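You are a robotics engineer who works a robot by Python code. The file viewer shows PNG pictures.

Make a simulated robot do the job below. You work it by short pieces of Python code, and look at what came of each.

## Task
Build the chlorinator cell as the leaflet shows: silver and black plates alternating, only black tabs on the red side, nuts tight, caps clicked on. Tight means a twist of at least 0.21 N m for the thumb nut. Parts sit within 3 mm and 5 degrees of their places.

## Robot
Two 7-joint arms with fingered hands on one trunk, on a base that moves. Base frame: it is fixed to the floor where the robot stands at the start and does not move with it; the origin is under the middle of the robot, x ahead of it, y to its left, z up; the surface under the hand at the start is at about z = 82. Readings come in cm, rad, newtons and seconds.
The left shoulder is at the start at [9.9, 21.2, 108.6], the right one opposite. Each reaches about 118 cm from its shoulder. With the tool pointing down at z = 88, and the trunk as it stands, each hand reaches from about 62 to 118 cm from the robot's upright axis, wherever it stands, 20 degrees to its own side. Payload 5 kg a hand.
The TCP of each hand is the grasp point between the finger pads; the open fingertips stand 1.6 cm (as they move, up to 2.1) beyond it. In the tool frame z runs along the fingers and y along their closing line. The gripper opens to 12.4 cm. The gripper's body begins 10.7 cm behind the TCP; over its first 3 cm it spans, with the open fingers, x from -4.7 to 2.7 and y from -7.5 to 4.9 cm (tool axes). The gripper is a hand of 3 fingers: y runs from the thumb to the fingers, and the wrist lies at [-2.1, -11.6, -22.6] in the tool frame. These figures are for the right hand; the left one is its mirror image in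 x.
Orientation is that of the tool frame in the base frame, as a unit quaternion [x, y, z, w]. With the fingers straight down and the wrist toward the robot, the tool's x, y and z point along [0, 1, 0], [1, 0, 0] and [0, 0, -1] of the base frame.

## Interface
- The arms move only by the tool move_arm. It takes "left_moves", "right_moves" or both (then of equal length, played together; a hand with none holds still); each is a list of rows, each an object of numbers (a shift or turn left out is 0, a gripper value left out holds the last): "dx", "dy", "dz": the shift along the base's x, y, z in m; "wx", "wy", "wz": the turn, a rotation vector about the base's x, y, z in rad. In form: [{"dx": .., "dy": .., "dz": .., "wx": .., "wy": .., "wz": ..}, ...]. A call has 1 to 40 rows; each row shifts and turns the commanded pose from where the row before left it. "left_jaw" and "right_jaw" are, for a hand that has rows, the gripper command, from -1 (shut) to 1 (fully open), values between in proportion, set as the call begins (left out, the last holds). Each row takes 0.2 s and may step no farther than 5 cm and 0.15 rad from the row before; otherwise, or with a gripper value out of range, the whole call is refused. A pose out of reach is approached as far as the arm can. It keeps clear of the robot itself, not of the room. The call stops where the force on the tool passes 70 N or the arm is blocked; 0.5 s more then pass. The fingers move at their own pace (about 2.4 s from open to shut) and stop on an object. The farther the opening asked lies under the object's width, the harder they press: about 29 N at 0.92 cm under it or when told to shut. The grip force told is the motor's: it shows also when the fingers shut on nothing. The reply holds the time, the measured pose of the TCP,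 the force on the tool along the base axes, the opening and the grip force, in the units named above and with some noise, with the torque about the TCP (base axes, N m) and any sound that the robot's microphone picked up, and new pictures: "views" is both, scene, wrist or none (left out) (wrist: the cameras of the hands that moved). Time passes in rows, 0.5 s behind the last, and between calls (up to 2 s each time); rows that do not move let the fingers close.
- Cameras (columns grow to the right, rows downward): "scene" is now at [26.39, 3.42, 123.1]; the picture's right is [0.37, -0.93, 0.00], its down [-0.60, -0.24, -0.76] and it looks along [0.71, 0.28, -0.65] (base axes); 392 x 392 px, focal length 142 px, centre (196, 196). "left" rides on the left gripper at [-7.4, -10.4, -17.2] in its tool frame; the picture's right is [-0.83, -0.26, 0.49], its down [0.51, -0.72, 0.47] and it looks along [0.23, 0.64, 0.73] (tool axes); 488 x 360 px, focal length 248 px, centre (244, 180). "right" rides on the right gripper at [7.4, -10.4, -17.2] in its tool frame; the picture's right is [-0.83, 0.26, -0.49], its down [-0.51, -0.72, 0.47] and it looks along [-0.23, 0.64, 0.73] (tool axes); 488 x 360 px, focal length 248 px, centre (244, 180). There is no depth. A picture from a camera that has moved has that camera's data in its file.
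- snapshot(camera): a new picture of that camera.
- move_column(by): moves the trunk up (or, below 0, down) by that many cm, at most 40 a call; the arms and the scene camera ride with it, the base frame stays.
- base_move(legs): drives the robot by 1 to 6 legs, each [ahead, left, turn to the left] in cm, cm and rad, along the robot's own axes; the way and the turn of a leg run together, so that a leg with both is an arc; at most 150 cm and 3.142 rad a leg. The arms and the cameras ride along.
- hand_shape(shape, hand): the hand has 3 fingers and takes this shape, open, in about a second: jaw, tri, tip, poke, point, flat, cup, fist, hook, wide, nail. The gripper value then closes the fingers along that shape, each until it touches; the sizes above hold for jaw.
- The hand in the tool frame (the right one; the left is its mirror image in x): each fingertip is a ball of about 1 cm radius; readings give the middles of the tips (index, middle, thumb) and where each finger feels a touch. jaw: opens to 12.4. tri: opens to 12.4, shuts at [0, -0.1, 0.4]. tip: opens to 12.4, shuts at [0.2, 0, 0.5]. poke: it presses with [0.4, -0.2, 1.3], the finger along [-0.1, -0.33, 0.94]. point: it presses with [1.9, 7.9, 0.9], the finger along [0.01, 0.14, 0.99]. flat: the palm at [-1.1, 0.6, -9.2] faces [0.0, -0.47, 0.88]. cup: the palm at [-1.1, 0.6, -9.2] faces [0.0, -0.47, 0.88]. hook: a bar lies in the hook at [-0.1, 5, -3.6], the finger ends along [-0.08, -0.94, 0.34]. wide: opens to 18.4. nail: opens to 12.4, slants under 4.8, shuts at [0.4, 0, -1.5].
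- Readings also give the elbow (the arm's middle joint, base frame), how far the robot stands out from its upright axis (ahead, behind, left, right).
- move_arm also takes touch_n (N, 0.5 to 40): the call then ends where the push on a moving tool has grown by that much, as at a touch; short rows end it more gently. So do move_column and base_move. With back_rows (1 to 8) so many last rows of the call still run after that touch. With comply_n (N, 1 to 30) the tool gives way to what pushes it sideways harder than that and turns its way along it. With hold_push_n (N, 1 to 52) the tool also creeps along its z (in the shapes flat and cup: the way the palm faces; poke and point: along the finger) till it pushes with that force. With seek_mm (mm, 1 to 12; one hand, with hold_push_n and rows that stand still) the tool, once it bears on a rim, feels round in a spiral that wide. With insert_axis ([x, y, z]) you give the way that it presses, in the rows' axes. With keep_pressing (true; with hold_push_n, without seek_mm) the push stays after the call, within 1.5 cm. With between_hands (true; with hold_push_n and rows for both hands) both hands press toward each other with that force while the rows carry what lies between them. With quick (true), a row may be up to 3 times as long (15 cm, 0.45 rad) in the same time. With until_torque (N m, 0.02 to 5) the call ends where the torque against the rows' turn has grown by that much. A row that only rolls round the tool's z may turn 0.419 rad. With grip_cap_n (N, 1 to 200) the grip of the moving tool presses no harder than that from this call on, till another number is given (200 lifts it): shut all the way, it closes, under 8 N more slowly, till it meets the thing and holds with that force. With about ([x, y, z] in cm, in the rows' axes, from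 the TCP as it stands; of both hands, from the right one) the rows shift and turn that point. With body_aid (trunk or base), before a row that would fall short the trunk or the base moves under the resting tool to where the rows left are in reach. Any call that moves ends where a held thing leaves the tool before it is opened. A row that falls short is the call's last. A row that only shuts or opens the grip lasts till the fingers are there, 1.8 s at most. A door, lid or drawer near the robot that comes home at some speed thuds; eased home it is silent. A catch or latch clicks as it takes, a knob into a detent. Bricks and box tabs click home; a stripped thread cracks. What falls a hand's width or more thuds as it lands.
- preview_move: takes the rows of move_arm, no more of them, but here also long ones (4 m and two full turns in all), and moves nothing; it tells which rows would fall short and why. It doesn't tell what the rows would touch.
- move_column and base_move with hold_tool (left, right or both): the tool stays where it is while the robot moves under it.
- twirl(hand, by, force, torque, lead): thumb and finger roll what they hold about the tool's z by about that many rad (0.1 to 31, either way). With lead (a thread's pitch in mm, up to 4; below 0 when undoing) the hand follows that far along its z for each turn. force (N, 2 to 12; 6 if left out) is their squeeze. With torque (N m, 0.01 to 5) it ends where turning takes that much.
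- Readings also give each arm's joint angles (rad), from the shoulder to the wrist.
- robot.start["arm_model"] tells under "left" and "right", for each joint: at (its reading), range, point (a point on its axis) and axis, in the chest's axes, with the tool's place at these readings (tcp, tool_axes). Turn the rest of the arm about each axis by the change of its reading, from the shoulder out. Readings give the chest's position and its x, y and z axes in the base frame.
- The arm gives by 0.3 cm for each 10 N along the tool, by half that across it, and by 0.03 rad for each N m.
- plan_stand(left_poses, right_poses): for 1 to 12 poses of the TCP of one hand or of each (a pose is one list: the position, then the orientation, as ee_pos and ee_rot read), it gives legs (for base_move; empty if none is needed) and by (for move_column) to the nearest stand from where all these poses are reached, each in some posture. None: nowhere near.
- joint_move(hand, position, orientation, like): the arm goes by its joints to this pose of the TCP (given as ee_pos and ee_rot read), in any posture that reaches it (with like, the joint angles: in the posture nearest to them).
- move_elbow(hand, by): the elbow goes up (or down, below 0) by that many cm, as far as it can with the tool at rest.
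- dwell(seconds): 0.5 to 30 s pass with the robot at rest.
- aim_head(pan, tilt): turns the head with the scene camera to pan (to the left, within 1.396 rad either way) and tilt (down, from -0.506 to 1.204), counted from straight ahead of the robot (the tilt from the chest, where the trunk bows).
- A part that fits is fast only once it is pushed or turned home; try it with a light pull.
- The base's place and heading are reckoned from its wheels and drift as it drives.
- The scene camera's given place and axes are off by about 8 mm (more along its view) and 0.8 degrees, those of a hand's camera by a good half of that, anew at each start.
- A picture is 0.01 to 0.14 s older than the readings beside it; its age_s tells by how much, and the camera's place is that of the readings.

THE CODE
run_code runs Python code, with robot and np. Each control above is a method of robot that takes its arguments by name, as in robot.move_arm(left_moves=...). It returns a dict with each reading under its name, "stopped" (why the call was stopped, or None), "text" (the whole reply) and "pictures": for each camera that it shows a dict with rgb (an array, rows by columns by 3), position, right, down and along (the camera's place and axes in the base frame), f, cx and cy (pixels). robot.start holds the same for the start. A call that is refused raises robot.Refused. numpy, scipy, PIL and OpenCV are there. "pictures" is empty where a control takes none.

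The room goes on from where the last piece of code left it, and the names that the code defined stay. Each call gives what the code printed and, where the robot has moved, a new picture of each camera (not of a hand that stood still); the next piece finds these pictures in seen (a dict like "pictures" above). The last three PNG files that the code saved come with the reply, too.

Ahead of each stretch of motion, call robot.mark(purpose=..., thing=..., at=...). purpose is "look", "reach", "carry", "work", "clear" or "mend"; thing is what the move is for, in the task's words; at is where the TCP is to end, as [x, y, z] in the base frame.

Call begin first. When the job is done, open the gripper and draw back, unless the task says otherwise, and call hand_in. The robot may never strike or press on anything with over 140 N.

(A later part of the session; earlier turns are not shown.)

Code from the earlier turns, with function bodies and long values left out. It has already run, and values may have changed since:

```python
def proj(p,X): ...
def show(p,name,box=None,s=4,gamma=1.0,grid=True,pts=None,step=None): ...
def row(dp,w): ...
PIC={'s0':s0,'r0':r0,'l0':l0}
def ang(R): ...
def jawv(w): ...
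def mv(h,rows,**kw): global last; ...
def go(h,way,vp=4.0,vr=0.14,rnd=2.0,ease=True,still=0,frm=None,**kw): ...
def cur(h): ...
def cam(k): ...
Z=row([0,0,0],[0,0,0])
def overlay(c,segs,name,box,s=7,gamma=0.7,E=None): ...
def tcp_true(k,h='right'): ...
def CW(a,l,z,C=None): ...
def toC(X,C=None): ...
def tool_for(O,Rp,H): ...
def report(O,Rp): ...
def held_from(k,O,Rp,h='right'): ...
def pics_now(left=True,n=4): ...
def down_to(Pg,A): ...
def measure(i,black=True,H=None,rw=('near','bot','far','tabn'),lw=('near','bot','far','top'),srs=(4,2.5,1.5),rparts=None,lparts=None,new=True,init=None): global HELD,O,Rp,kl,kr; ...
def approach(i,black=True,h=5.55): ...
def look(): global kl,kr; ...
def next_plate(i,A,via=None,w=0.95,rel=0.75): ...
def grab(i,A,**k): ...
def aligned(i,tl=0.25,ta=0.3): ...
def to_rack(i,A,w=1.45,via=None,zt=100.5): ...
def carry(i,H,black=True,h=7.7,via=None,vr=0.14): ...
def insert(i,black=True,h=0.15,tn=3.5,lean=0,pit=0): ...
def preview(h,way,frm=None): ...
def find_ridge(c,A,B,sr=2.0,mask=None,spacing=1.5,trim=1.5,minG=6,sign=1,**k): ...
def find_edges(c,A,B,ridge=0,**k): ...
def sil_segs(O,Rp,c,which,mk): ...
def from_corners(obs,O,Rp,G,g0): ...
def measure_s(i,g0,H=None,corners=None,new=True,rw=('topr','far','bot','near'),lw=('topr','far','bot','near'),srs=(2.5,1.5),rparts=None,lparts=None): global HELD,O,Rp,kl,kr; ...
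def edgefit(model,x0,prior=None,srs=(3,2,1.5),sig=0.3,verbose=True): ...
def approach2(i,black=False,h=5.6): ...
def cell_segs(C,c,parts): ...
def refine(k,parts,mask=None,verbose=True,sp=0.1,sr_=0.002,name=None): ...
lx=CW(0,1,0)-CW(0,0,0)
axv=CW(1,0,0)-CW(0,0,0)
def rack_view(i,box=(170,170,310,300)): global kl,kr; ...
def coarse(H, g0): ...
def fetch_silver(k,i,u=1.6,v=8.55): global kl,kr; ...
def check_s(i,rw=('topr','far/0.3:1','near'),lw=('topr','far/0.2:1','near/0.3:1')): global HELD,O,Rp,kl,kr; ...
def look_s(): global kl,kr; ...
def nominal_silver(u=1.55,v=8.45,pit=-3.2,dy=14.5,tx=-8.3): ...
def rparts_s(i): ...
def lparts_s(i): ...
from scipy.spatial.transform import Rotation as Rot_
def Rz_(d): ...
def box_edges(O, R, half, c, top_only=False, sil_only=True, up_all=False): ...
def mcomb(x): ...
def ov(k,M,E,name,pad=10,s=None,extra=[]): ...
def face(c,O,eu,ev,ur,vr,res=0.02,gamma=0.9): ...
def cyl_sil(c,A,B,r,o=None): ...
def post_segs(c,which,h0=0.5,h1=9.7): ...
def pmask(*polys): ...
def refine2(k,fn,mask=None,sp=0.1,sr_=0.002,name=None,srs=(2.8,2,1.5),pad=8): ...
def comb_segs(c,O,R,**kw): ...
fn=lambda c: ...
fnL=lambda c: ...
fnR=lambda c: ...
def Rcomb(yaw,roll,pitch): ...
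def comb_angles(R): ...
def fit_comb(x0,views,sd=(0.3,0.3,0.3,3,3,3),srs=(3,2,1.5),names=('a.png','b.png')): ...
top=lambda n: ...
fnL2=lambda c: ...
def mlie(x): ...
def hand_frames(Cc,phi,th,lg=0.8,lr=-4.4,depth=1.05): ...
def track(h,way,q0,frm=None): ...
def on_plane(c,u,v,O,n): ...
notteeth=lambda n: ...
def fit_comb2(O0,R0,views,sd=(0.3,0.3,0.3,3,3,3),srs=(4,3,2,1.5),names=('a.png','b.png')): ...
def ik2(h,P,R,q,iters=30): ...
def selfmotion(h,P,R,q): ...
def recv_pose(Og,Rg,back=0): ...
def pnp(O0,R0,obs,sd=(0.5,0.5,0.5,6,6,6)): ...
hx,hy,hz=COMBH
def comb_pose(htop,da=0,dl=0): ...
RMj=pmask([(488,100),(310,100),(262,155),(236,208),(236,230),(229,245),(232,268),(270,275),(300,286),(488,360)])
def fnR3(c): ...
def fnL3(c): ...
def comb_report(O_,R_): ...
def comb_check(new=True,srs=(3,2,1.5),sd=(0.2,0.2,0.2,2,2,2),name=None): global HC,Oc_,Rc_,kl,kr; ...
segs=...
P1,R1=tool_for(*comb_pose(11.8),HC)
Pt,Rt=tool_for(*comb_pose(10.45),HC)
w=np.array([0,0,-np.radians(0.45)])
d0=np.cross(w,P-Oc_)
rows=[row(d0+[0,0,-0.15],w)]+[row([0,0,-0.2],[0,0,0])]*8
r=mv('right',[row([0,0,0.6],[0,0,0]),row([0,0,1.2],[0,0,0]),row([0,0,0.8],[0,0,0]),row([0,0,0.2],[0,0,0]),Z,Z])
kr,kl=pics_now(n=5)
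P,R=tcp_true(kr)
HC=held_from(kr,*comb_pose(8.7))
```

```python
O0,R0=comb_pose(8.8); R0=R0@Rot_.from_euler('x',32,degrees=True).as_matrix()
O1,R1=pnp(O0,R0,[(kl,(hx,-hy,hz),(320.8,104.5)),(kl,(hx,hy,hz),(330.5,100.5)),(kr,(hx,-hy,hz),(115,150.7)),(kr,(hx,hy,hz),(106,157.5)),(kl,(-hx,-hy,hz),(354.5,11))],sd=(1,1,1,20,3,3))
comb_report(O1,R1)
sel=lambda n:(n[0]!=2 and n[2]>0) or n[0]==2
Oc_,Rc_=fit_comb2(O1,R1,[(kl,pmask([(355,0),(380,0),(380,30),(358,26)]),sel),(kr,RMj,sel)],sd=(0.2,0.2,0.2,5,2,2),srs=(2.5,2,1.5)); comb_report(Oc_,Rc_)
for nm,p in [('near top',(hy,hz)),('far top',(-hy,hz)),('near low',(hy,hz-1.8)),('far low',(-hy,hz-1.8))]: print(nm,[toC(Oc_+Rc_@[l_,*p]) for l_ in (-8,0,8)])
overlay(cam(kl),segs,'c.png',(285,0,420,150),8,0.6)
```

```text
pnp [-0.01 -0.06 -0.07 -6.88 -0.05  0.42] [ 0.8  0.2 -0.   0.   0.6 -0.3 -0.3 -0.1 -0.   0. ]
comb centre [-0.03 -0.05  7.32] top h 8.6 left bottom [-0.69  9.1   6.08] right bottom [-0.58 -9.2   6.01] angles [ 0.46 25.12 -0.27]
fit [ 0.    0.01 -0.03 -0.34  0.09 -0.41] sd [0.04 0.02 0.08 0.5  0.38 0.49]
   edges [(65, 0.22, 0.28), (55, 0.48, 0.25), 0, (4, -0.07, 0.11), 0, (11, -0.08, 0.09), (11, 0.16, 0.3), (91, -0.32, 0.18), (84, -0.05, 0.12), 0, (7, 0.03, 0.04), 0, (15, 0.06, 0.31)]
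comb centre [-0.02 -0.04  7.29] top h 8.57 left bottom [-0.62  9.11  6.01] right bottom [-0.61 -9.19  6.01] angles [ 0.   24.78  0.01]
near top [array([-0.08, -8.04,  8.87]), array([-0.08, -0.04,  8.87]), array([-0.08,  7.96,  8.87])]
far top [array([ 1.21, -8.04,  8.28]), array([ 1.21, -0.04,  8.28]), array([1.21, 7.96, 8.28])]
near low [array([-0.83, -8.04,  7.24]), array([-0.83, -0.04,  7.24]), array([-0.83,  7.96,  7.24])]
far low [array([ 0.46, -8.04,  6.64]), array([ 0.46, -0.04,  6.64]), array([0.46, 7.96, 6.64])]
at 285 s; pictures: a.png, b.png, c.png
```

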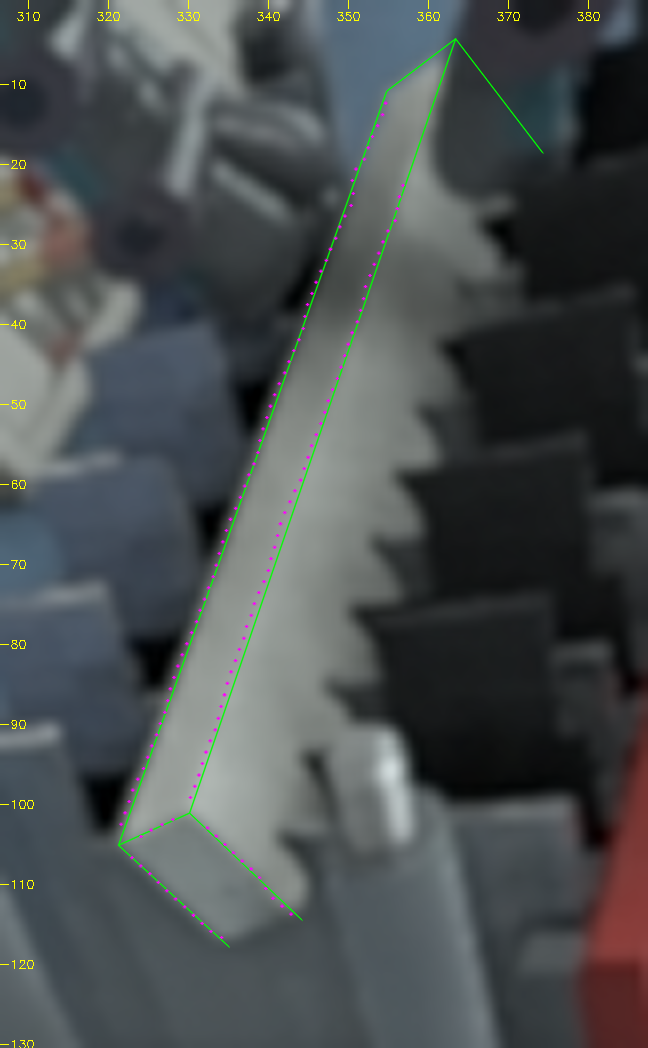

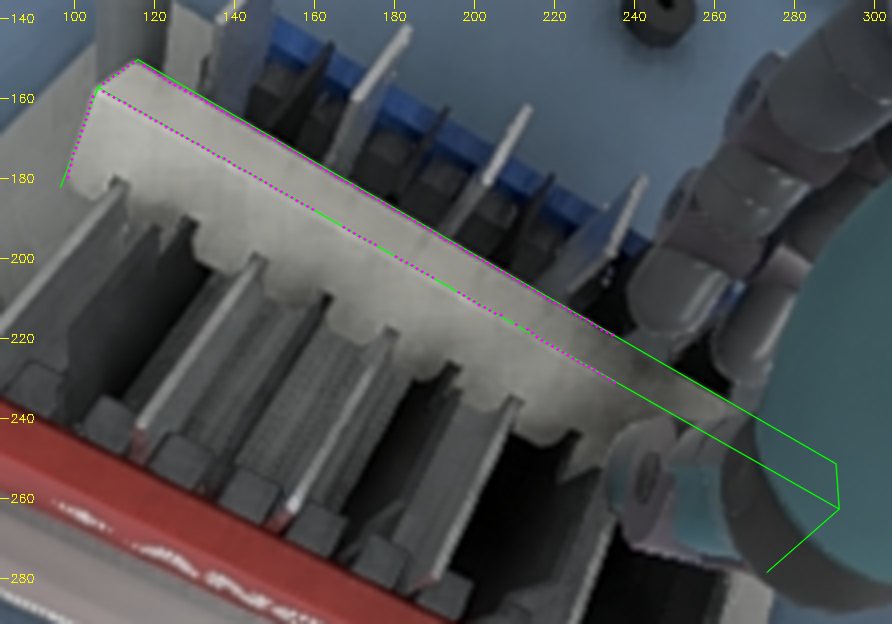

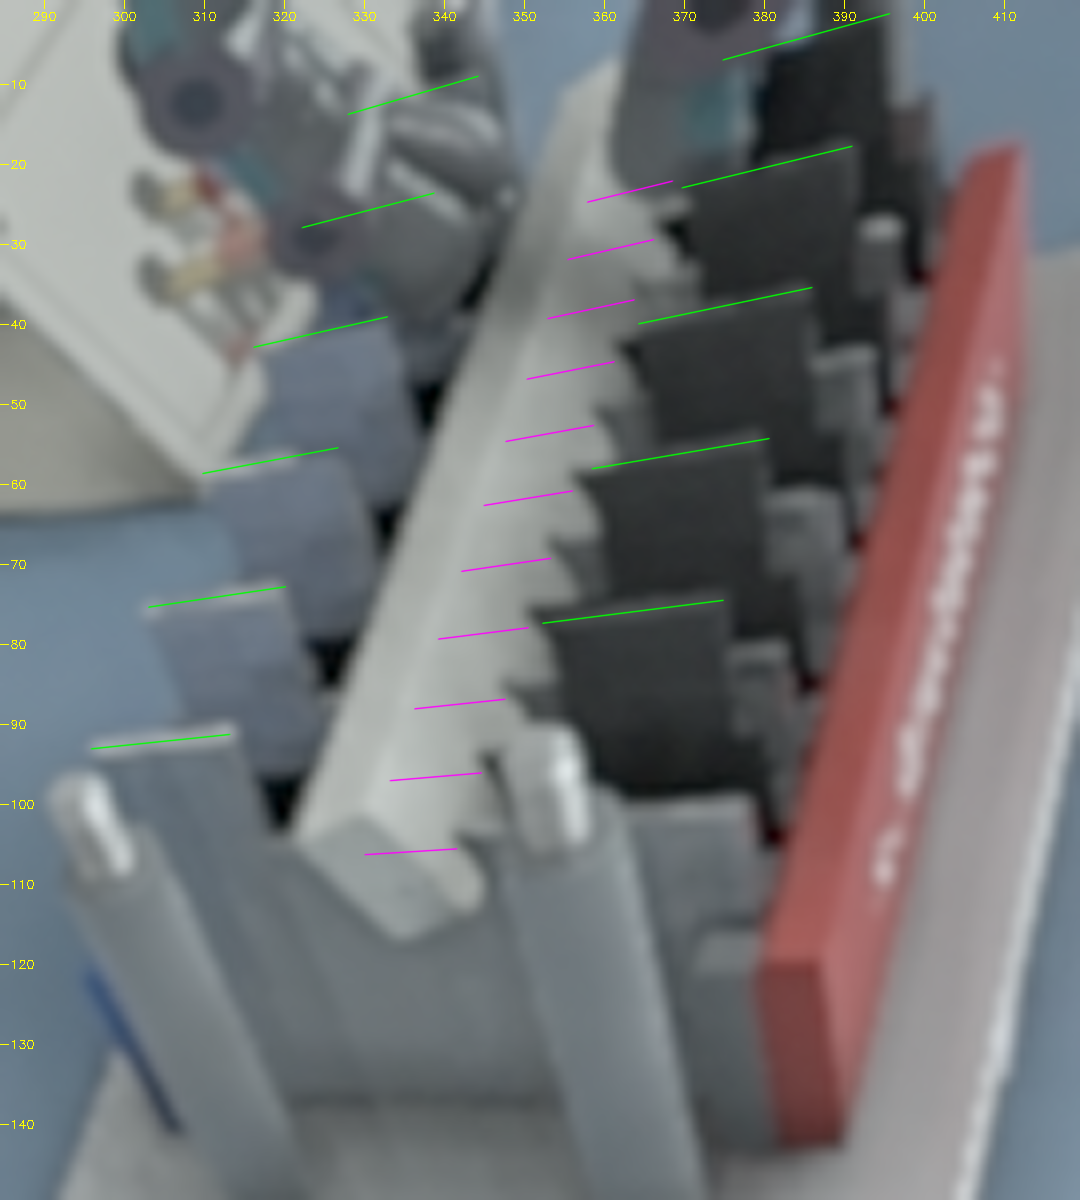

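```python
P72,R72=tcp_true('r72'); P,R=tcp_true(kr); print(toC(P72),ang(R72),toC(P),ang(R))
At=np.array([ang(R72)[0]-0.5,1.0,0.0]); Pt=CW(0.2,toC(P72)[1]-0.1,toC(P72)[2])
robot.mark(purpose='mend',thing='comb',at=[float(v_) for v_ in Pt])
r=go('right',[(Pt+[0,0,1.3],At)],frm=(P,R),vp=0.4,vr=0.04,ease=False,jaw=jawv(2.5))
r=mv('right',[row([0,0,-0.22],[0,0,0])]*6,touch_n=3); print(r.get('right_touch'),r['right_fingertips'])
kr,kl=pics_now(n=3); refine2(kr,fnR3,RMj|pmask([(90,140),(125,140),(270,230),(240,260),(90,190)])); print(toC(tcp_true(kr)[0]))
show(PIC[kl],'a.png',(290,0,400,130),9,0.6); show(PIC[kr],'b.png',(170,150,300,290),8,0.7)
```

```text
[ 0.12 -4.27  8.49] [24.54  1.78  4.08] [ 0.14 -4.24  9.85] [24.57  1.78  4.13]
t=285.3 right P=[65.26 38.59 93.05] ang=[23.92  1.08  0.02] F=[-0.4 -0.1  0.4] T=[ 0.    0.   -0.02] open=2.52 grip=0.0 stop=None
   > right joints allow a turn about the tool's z of: [1.222, -2.443]
t=287.1 right P=[65.16 38.72 91.51] ang=[23.92  1.02  0.12] F=[-0.4 -0.2  0. ] T=[ 0.03 -0.06  0.03] open=2.53 grip=0.1 stop=None
   > right joints allow a turn about the tool's z of: [1.222, -2.443]
[None, [-2.05, 1.77, 1.64], None] [[0.82, 2.21, 0.43], [-1.62, 2.2, 0.51], [0.0, -2.28, 0.32]]
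r74 dp [-0.13 -0.09  0.11 -0.06  0.08  0.08] n 20 rms 0.3 [ 0.2  0.   0.1  0.1 -0.1  0.  -0.1 -0.1  0.1 -0.1 -0.1 -0.1  1.1  0.2 -0.2  0.4 -0.1  0.  -0.1  0.3]
[ 0.16 -4.39  8.4 ]
at 287 s; pictures: scene, right, a.png, b.png
```

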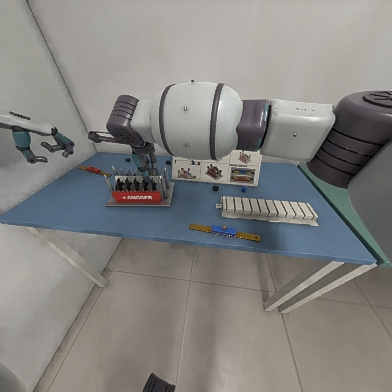

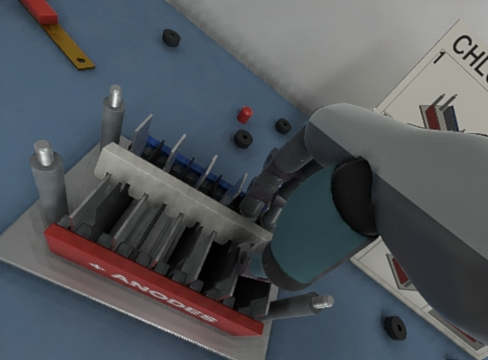

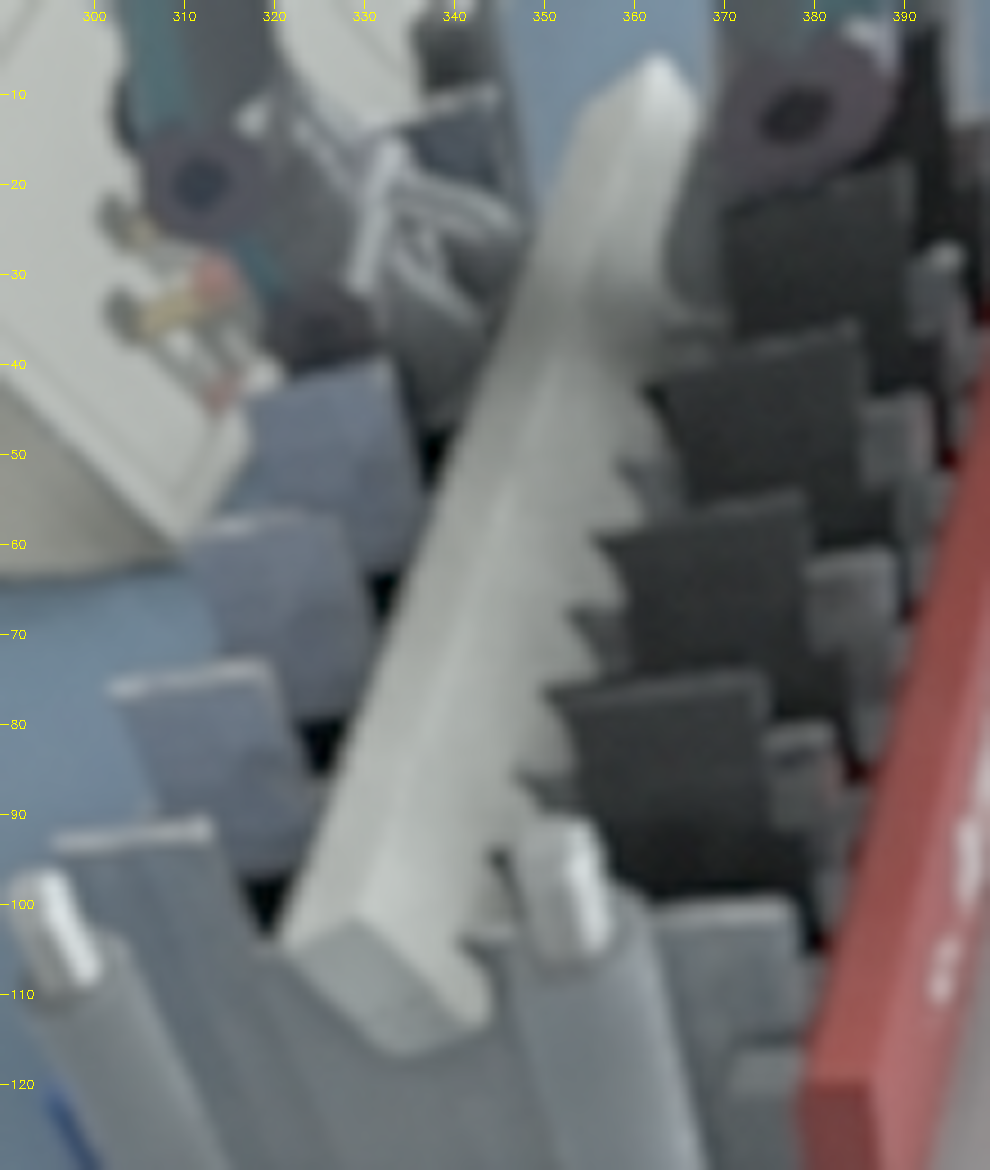

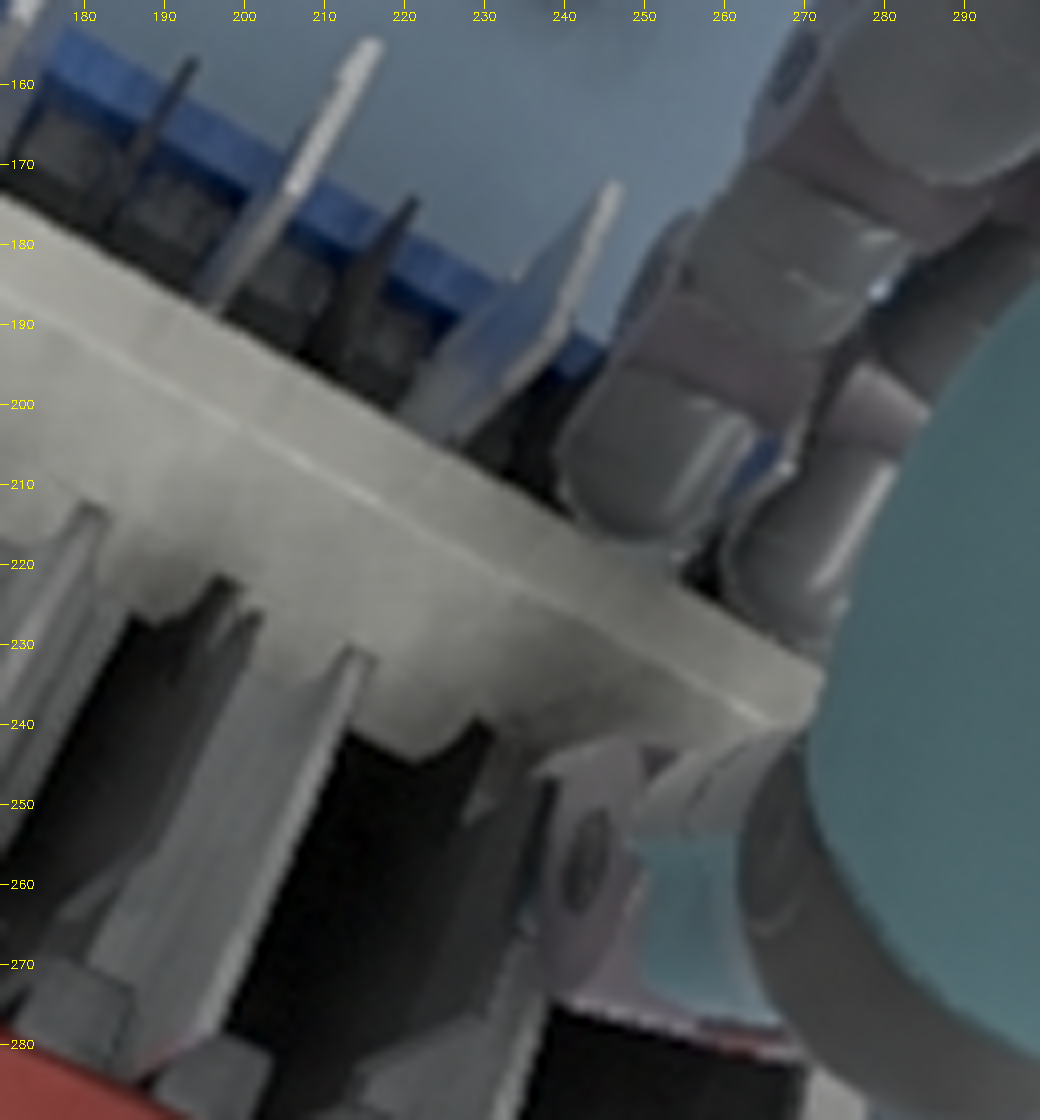

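```python
r=mv('right',[Z]*3,jaw=-1,grip_cap_n=4); print(r.get('right_touch'),r['right_fingertips'])
def comb_look(roll=0,h=8.5):
    global kr,kl,Oc_,Rc_
    kr,kl=pics_now(n=4); refine2(kr,fnR3,RMj|pmask([(90,130),(125,130),(280,230),(240,260),(90,190)])); refine2(kl,fnL3,pmask([(315,120),(315,90),(350,0),(372,0),(372,40),(348,120)]))
    O0,R0=comb_pose(h); R0=R0@Rot_.from_euler('x',roll,degrees=True).as_matrix()
    Oc_,Rc_=fit_comb2(O0,R0,[(kl,pmask([(355,0),(380,0),(380,40),(356,36)]),sel),(kr,RMj,sel)],sd=(0.2,0.2,0.3,6,1,1),srs=(3.5,2.5,1.5)); comb_report(Oc_,Rc_)
comb_look()
```

```text
t=288.6 right P=[65.2  38.72 91.52] ang=[23.92  1.02  0.12] F=[-0.1 -0.4 -0.2] T=[0.01 0.   0.  ] open=1.43 grip=4.4 stop=None
   > right joints allow a turn about the tool's z of: [1.222, -2.443]
[[0.87, 0.79, 0.38], [-1.42, 0.67, 0.23], [0.0, -0.87, 0.52]] [[0.85, 1.44, 0.43], [-1.66, 1.5, 0.48], [-0.08, -1.76, 0.3]]
r75 dp [-0.09 -0.11  0.11 -0.05  0.15  0.11] n 20 rms 0.28 [ 0.   0.2  0.   0.1  0.  -0.1  0.1  0.1 -0.1 -0.1 -0.  -0.1  1.1  0.2 -0.2  0.3 -0.1  0.1 -0.1  0.3]
l66 dp [-0.04 -0.02  0.07 -0.   -0.    0.06] n 14 rms 0.42 [-0.4  0.1 -0.  -0.9  0.2  0.2  0.1  0.   0.   0.8  0.3 -0.5  0.3 -0.6]
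fit [-0.09 -0.08  0.25 16.32  0.32 -1.23] sd [0.04 0.02 0.07 0.47 0.42 0.35]
   edges [(61, 0.43, 0.36), (36, -0.15, 0.59), 0, (5, -0.08, 0.33), 0, (10, 0.08, 0.28), (11, -0.06, 0.17), (95, -0.06, 0.15), (79, -0.05, 0.4), 0, (8, 0.21, 0.19), 0, (16, 0.09, 0.34)]
comb centre [-0.11 -0.04  7.34] top h 8.69 left bottom [-0.32  9.11  5.91] right bottom [-0.7  -9.19  6.06] angles [-1.31 16.32  0.51]
at 289 s; pictures: scene, right, a.png, b.png
```

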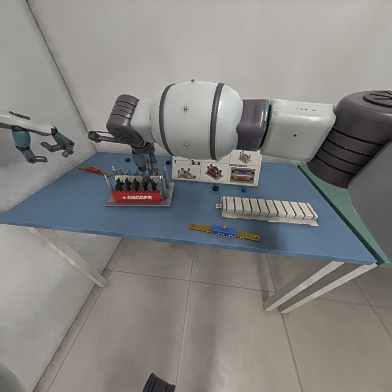

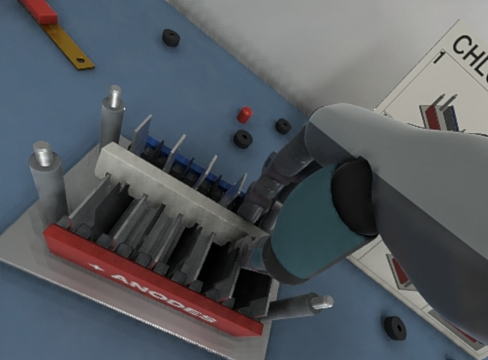

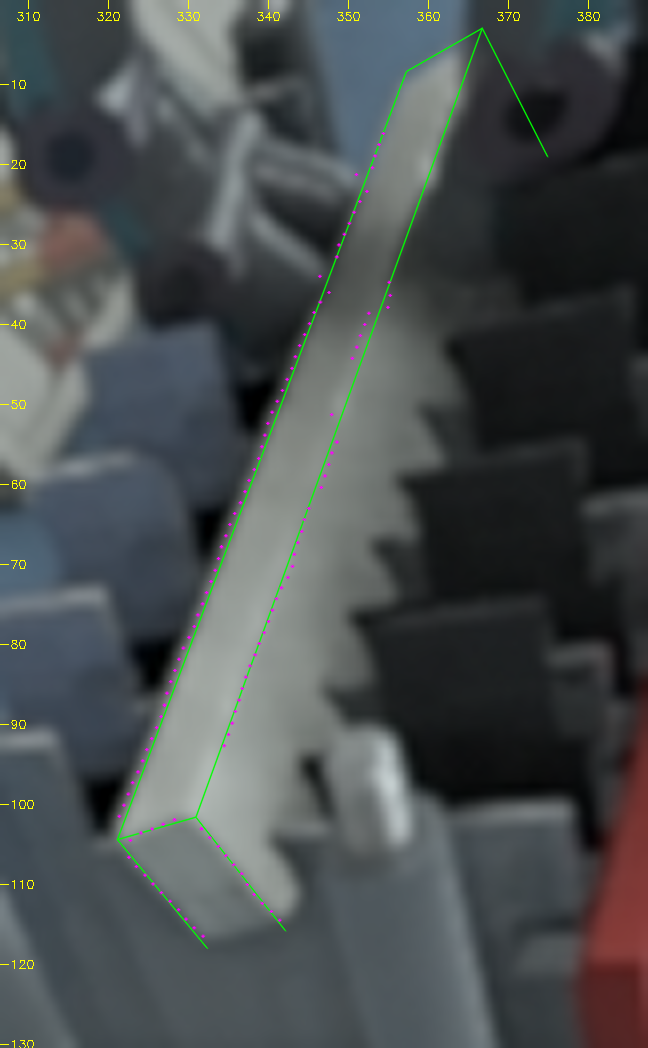

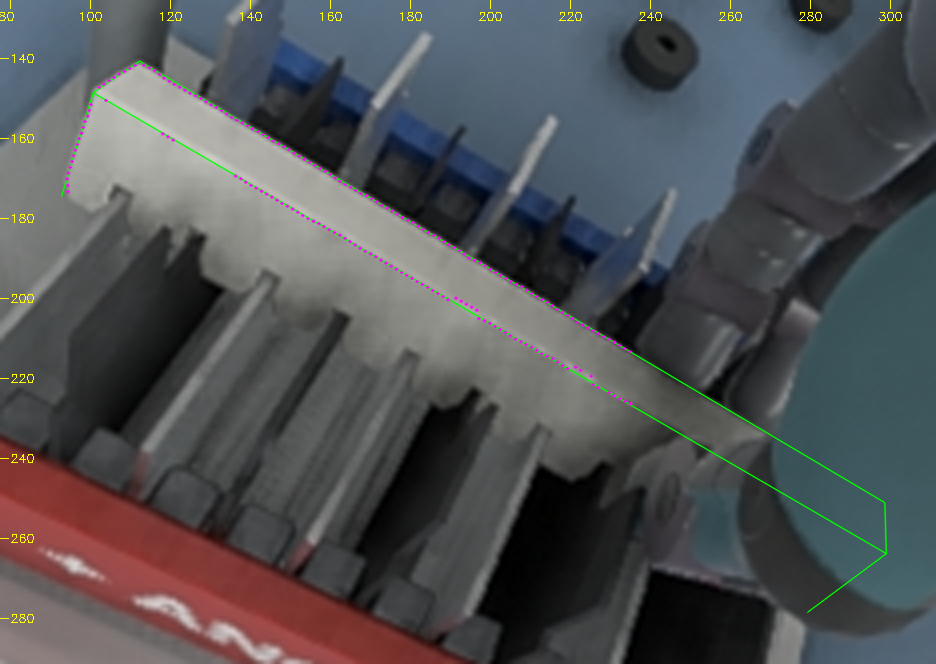

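```python
w=np.array([0,0,np.radians(1.0)])
r=mv('right',[row(axv*0.1,w/3)]*3+[Z]*2,touch_n=4); print(r.get('right_touch'),r['right_fingertips']); comb_look(roll=8,h=8.55)
```

```text
t=289.8 right P=[65.29 38.84 91.57] ang=[24.75  1.21  0.23] F=[-0.2 -0.1 -0.1] T=[-0.04 -0.01  0.01] open=1.37 grip=4.5 stop=None
   > right joints allow a turn about the tool's z of: [1.222, -2.443]
[[0.94, 0.7, 0.39], [-1.57, 0.59, 0.26], [-0.01, -0.97, 0.58]] [[0.83, 1.44, 0.39], [-1.66, 1.5, 0.48], [-0.08, -1.76, 0.3]]
r76 dp [-0.12 -0.03  0.03 -0.04  0.11  0.07] n 20 rms 0.29 [ 0.2  0.   0.   0.1  0.1 -0.  -0.1 -0.2 -0.1 -0.1 -0.1 -0.1  1.1  0.2 -0.1  0.3 -0.1  0.1 -0.   0.4]
l67 dp [-0.04 -0.01  0.06  0.01 -0.02  0.02] n 13 rms 0.44 [-0.5  0.1 -0.1 -1.   0.3  0.2  0.1  0.1  0.7  0.3 -0.5  0.3 -0.5]
fit [ 0.02 -0.03  0.21  7.67  0.45 -0.55] sd [0.04 0.02 0.07 0.46 0.38 0.36]
   edges [(63, 0.34, 0.35), (43, -0.2, 0.61), 0, (4, -0.11, 0.15), 0, (10, -0.05, 0.27), (10, -0.03, 0.14), (95, -0.03, 0.18), (89, -0.04, 0.48), 0, (8, 0.03, 0.23), 0, (15, 0.07, 0.14)]
comb centre [ 0.01 -0.04  7.35] top h 8.71 left bottom [-0.3   9.1   5.91] right bottom [-0.45 -9.2   6.08] angles [-0.6  15.67  0.57]
at 290 s; pictures: scene, a.png, b.png
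```

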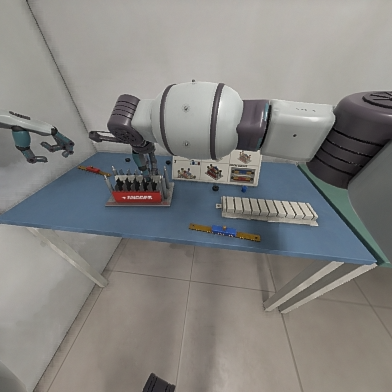

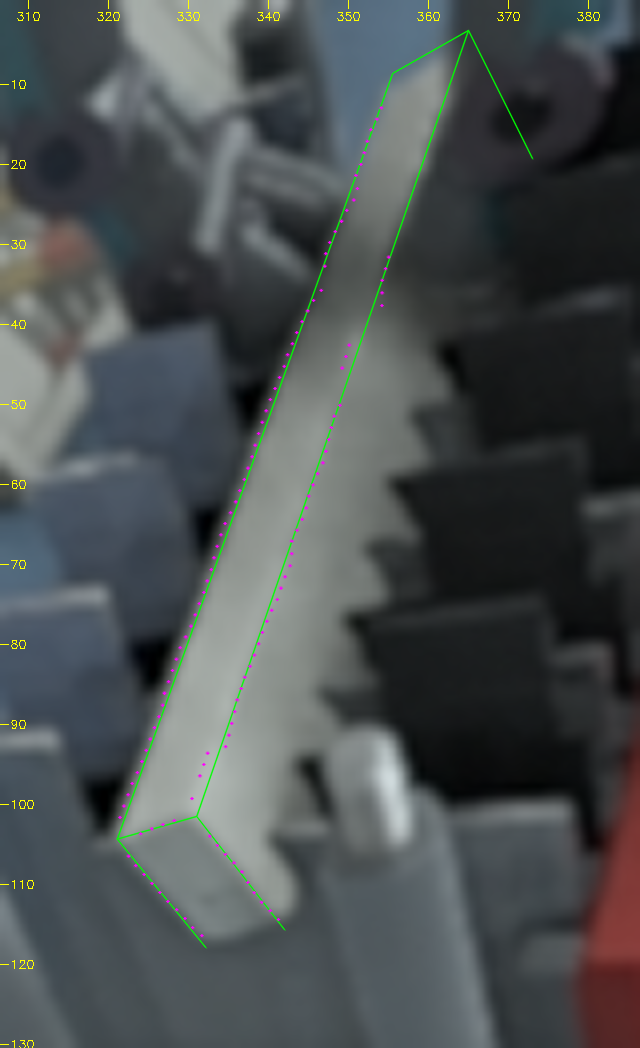

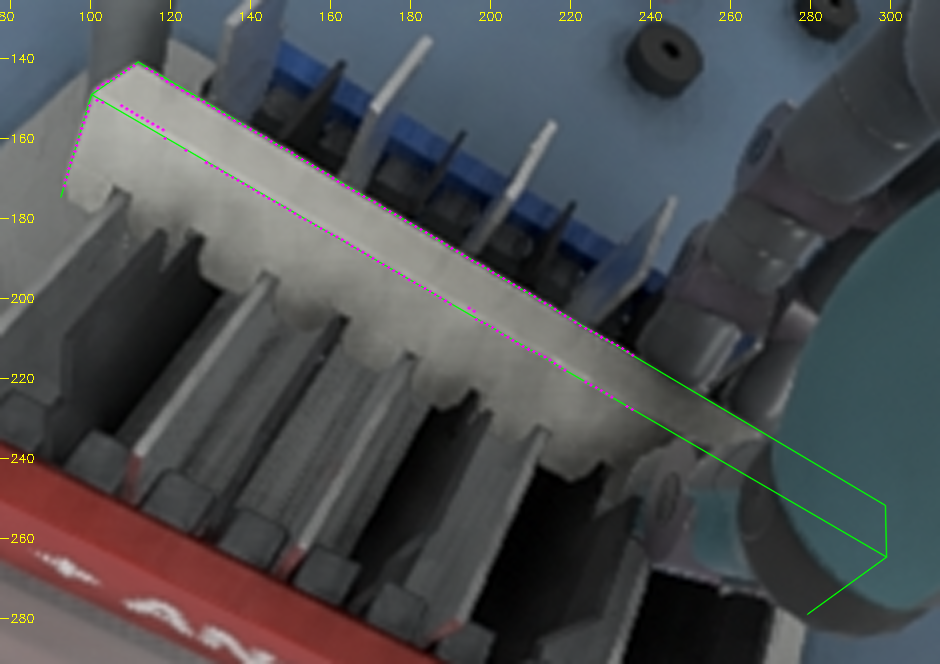

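```python
P,R=tcp_true(kr); piv=CW(0.7,0,7.12); w=-lx*np.radians(7)+np.array([0,0,np.radians(0.6)])
Rw=Rot_.from_rotvec(w).as_matrix(); print((Rw@np.array([0,0,1.]))@axv)
d=piv+Rw@(P-piv)-P+axv*0.1+[0,0,0.1]; print(d)
r=mv('right',[row(d/4,w/4)]*4+[Z]*2,touch_n=4); print(r.get('right_touch'),r['right_fingertips']); comb_look(roll=9,h=8.65)
def corners():
    for nm,p in [('near low',(hy,hz-1.8)),('far low',(-hy,hz-1.8))]: print(nm,[toC(Oc_+Rc_@[l_,*p]) for l_ in (-8,0,8)])
corners()
```

```text
-0.12186711378626516
[-0.01 -0.01  0.06]
t=291.2 right P=[65.34 38.81 91.83] ang=[25.65  0.58 -6.95] F=[-1.1 -0.7  1.1] T=[-0.04  0.05 -0.02] open=1.36 grip=4.2 stop=None
   > right joints allow a turn about the tool's z of: [1.222, -2.618]
[[0.92, 0.68, 0.39], [-1.61, 0.59, 0.35], [-0.08, -1.22, 0.95]] [[0.83, 1.44, 0.39], [-1.63, 1.41, 0.45], [-0.08, -1.76, 0.3]]
r77 dp [-0.06 -0.09  0.09  0.01  0.05  0.04] n 19 rms 0.16 [ 0.2  0.1 -0.1  0.2 -0.  -0.2  0.1  0.1 -0.1 -0.2 -0.  -0.2  0.1 -0.3  0.2 -0.   0.2  0.   0.2]
l68 dp [-0.05  0.01  0.08 -0.01 -0.02  0.03] n 13 rms 0.37 [-0.5  0.1  0.  -0.8  0.2  0.2  0.2  0.1  0.2  0.2 -0.6  0.3 -0.6]
fit [0.11 0.03 0.08 0.27 1.41 0.47] sd [0.03 0.02 0.04 0.43 0.27 0.25]
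   edges [(66, 0.53, 0.3), (49, 0.0, 0.17), 0, (6, -0.16, 0.2), 0, (9, -0.03, 0.3), (10, -0.06, 0.13), (94, -0.09, 0.13), (103, -0.09, 0.13), 0, (8, 0.07, 0.07), 0, (15, -0.01, 0.2)]
comb centre [ 0.12 -0.02  7.32] top h 8.72 left bottom [-0.22  9.09  5.72] right bottom [-0.   -9.2   6.14] angles [0.47 9.27 1.33]
near low [array([-0.55, -8.03,  7.24]), array([-0.65, -0.03,  7.05]), array([-0.74,  7.96,  6.87])]
far low [array([ 0.85, -8.02,  7.01]), array([ 0.75, -0.02,  6.83]), array([0.66, 7.97, 6.64])]
at 291 s; pictures: scene, right, a.png, b.png
```

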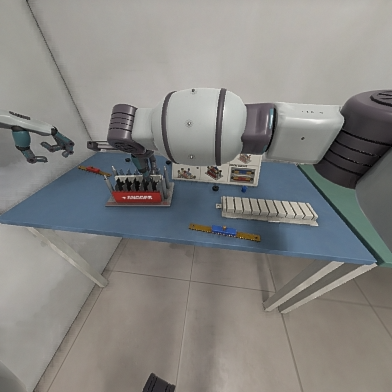

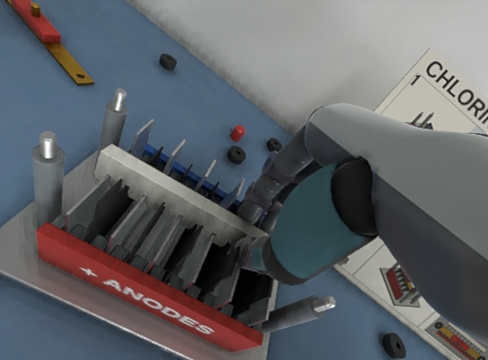

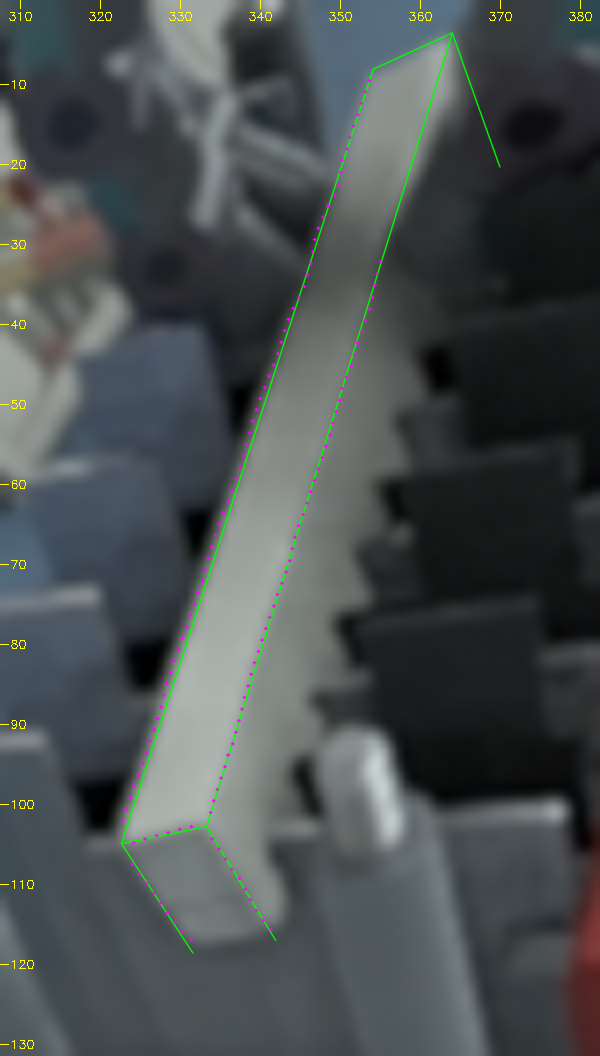

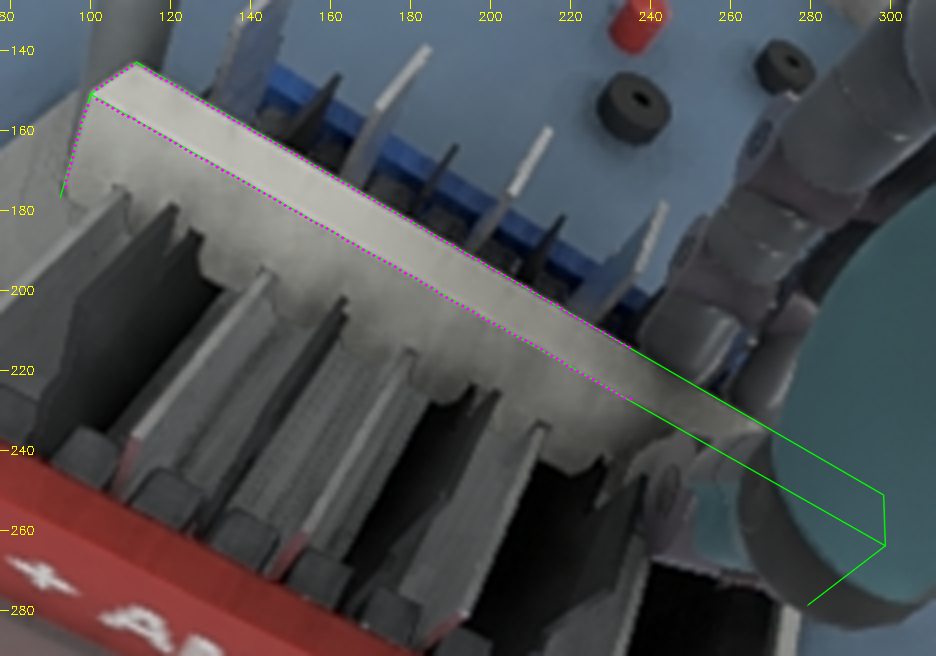

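```python
r=mv('right',[Z]*2,jaw=jawv(2.0)); print(r.get('right_touch'),r['right_fingertips']); comb_look(roll=2,h=8.5); corners()
```

```text
t=292.5 right P=[65.34 38.8  91.81] ang=[25.59  0.68 -6.89] F=[0.6 0.1 2.3] T=[-0.01  0.03  0.02] open=2.06 grip=0.2 stop=None
   > right joints allow a turn about the tool's z of: [1.222, -2.618]
[None, None, [-0.24, -2.27, 1.44]] [[0.95, 1.77, 0.54], [-1.63, 1.64, 0.45], [-0.03, -2.06, 0.34]]
r78 dp [-0.05 -0.08  0.1   0.01  0.05  0.02] n 19 rms 0.17 [ 0.2  0.2 -0.1  0.1 -0.1 -0.2  0.1  0.1  0.  -0.2 -0.1 -0.2  0.1 -0.3  0.1 -0.   0.1  0.   0.3]
l69 dp [-0.05 -0.01  0.06 -0.01 -0.02  0.07] n 12 rms 0.38 [-0.4  0.   0.  -0.9  0.3  0.2  0.2 -0.1  0.2 -0.5  0.2 -0.5]
fit [ 0.1  -0.   -0.08 -3.24 -0.08  0.98] sd [0.03 0.02 0.05 0.49 0.3  0.22]
   edges [(62, 0.56, 0.29), (46, 0.09, 0.11), 0, (6, -0.03, 0.03), 0, (9, -0.14, 0.28), (2, 0.42, 0.01), (97, -0.13, 0.15), (104, -0.1, 0.08), 0, (9, 0.16, 0.07), 0, (13, 0.1, 0.25)]
comb centre [ 0.09 -0.04  7.01] top h 8.42 left bottom [-0.03  9.11  5.62] right bottom [ 0.28 -9.19  5.59] angles [ 0.97 -1.24 -0.09]
near low [array([-0.47, -8.05,  6.59]), array([-0.61, -0.05,  6.61]), array([-0.74,  7.95,  6.62])]
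far low [array([ 0.95, -8.03,  6.62]), array([ 0.81, -0.03,  6.64]), array([0.68, 7.97, 6.65])]
at 293 s; pictures: scene, right, a.png, b.png
```

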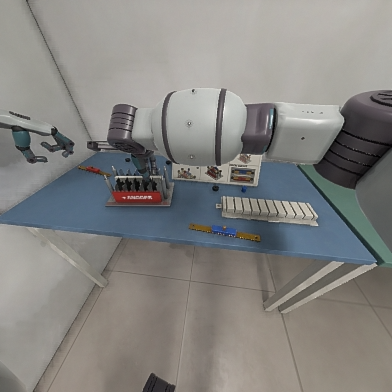

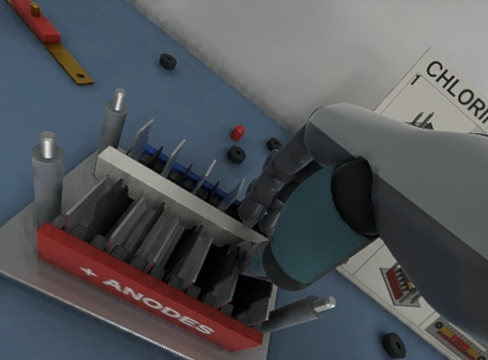

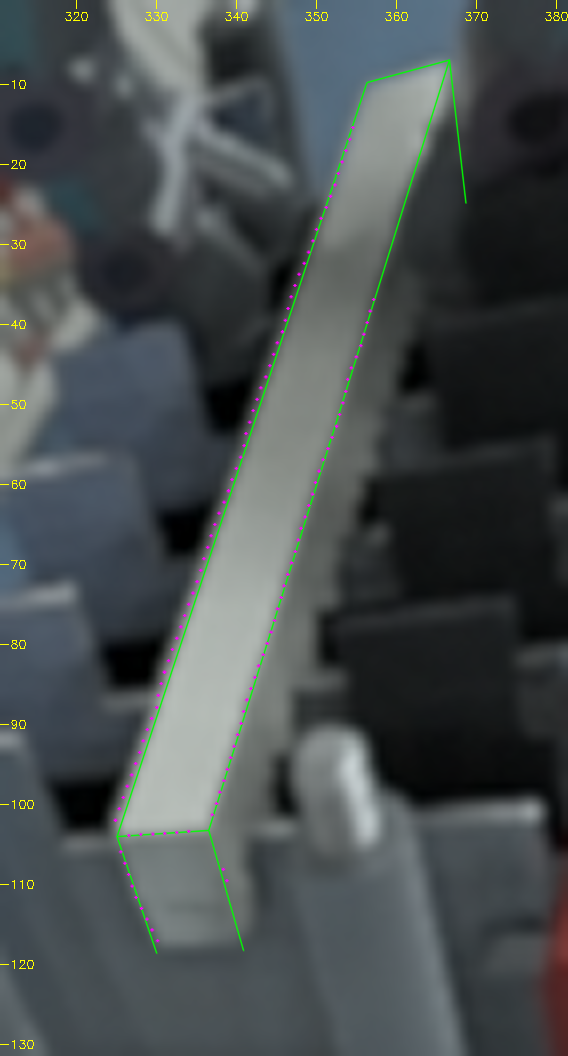

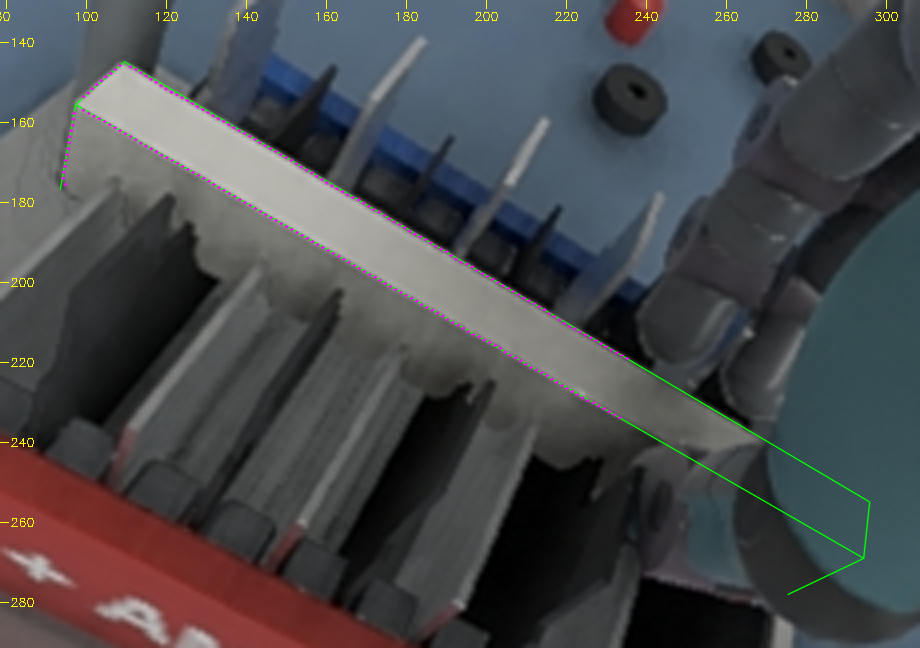

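```python
def where(X,maxd=60):
    out=[]
    for k in PIC:
        c_=cam(k); X=np.array(X,float); q=proj(c_,X); d=np.linalg.norm(c_['position']-X)
        if 5<q[0]<c_['rgb'].shape[1]-5 and 5<q[1]<355 and (X-c_['position'])@c_['along']>0 and d<maxd: out.append(f"{k}{q.round().astype(int)}{d:.0f}")
    print(' '.join(out))
where([68,78,83.5]); where([57.2,4.9,83.5])
show(PIC['r34'],'a.png',(230,90,320,170),12,0.8); show(PIC['r69'],'b.png',(140,205,240,285),11,0.8); show(PIC['r78'],'c.png',(0,0,110,100),10,0.8)
```

```text
l0[223 256]54 r8[284 189]57 l1[195 226]51 r9[291 186]56 l2[195 226]51 r10[298 181]55 l3[195 226]51 r11[309 172]54 l4[195 226]51 l5[195 226]51 r14[283 182]60 l6[195 226]51 r15[285 178]59 l7[195 226]51 r16[299 163]56 l8[195 226]51 l9[195 226]51 l10[195 226]51 l11[195 226]51 r20[299 148]58 l12[195 225]51 l13[195 225]51 l14[194 225]51 l15[195 226]51 l16[195 226]51 l17[194 226]51 l18[194 226]51 l19[195 226]51 l20[195 226]51 l21[194 226]51 l22[194 226]51 r32[265 191]55 l23[195 226]51 r33[267 171]52 l24[194 226]51 r34[277 161]50 l25[195 226]51 r35[276 159]50 l26[194 226]51 r36[275 159]50 l27[194 226]51 l28[194 226]51 r38[255 176]57 l29[195 226]51 r39[274 169]54 l30[195 226]51 r40[286 151]51 l31[194 226]51 l32[194 226]51 r42[260 173]59 l33[195 226]51 r43[272 158]56 l34[195 226]51 r44[286 141]53 l35[194 226]51 l36[194 226]51 l37[195 226]51 r47[271 147]58 l38[195 226]51 r48[285 129]56 l39[194 226]51 l40[194 226]51 l41[194 226]51 l42[195 226]51 l43[195 226]51 r53[280 120]58 l44[194 226]51 l45[194 226]51 l46[195 226]51 l47[195 226]51 l48[195 225]51 l49[195 226]51 l50[163 132]49 l51[151 119]47 l52[186 180]54 l53[103 181]51 l54[ 88 174]50 r65[183 248]56 r66[189 240]50 r67[189 240]51 r68[189 239]51 r69[189 239]51 l60[199 247]43 r70[26 23]49 l61[199 247]43 r71[45  9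]48 l62[198 247]43 l63[199 247]43 r73[42  9]48 l64[199 247]43 r74[31  5]48 l65[198 247]43 r75[30  6]48 l66[198 247]43 r76[34  5]48 l67[198 247]43 r77[35 25]48 l68[198 247]43 r78[35 25]48 l69[198 247]43
s0[223 229]50 r2[ 66 130]52 r3[211 100]54 r4[231  76]50 r5[230  76]50 r6[208 116]56 r12[171  99]48 r13[176  85]46 r17[157 131]41 r21[152 145]39 r26[136 197]33 r30[261 297]35 rsil[261 297]35 r31[282 294]33 r37[262 321]34 s_c[223 231]51 s_d[224 229]50
at 293 s; pictures: a.png, b.png, c.png
```

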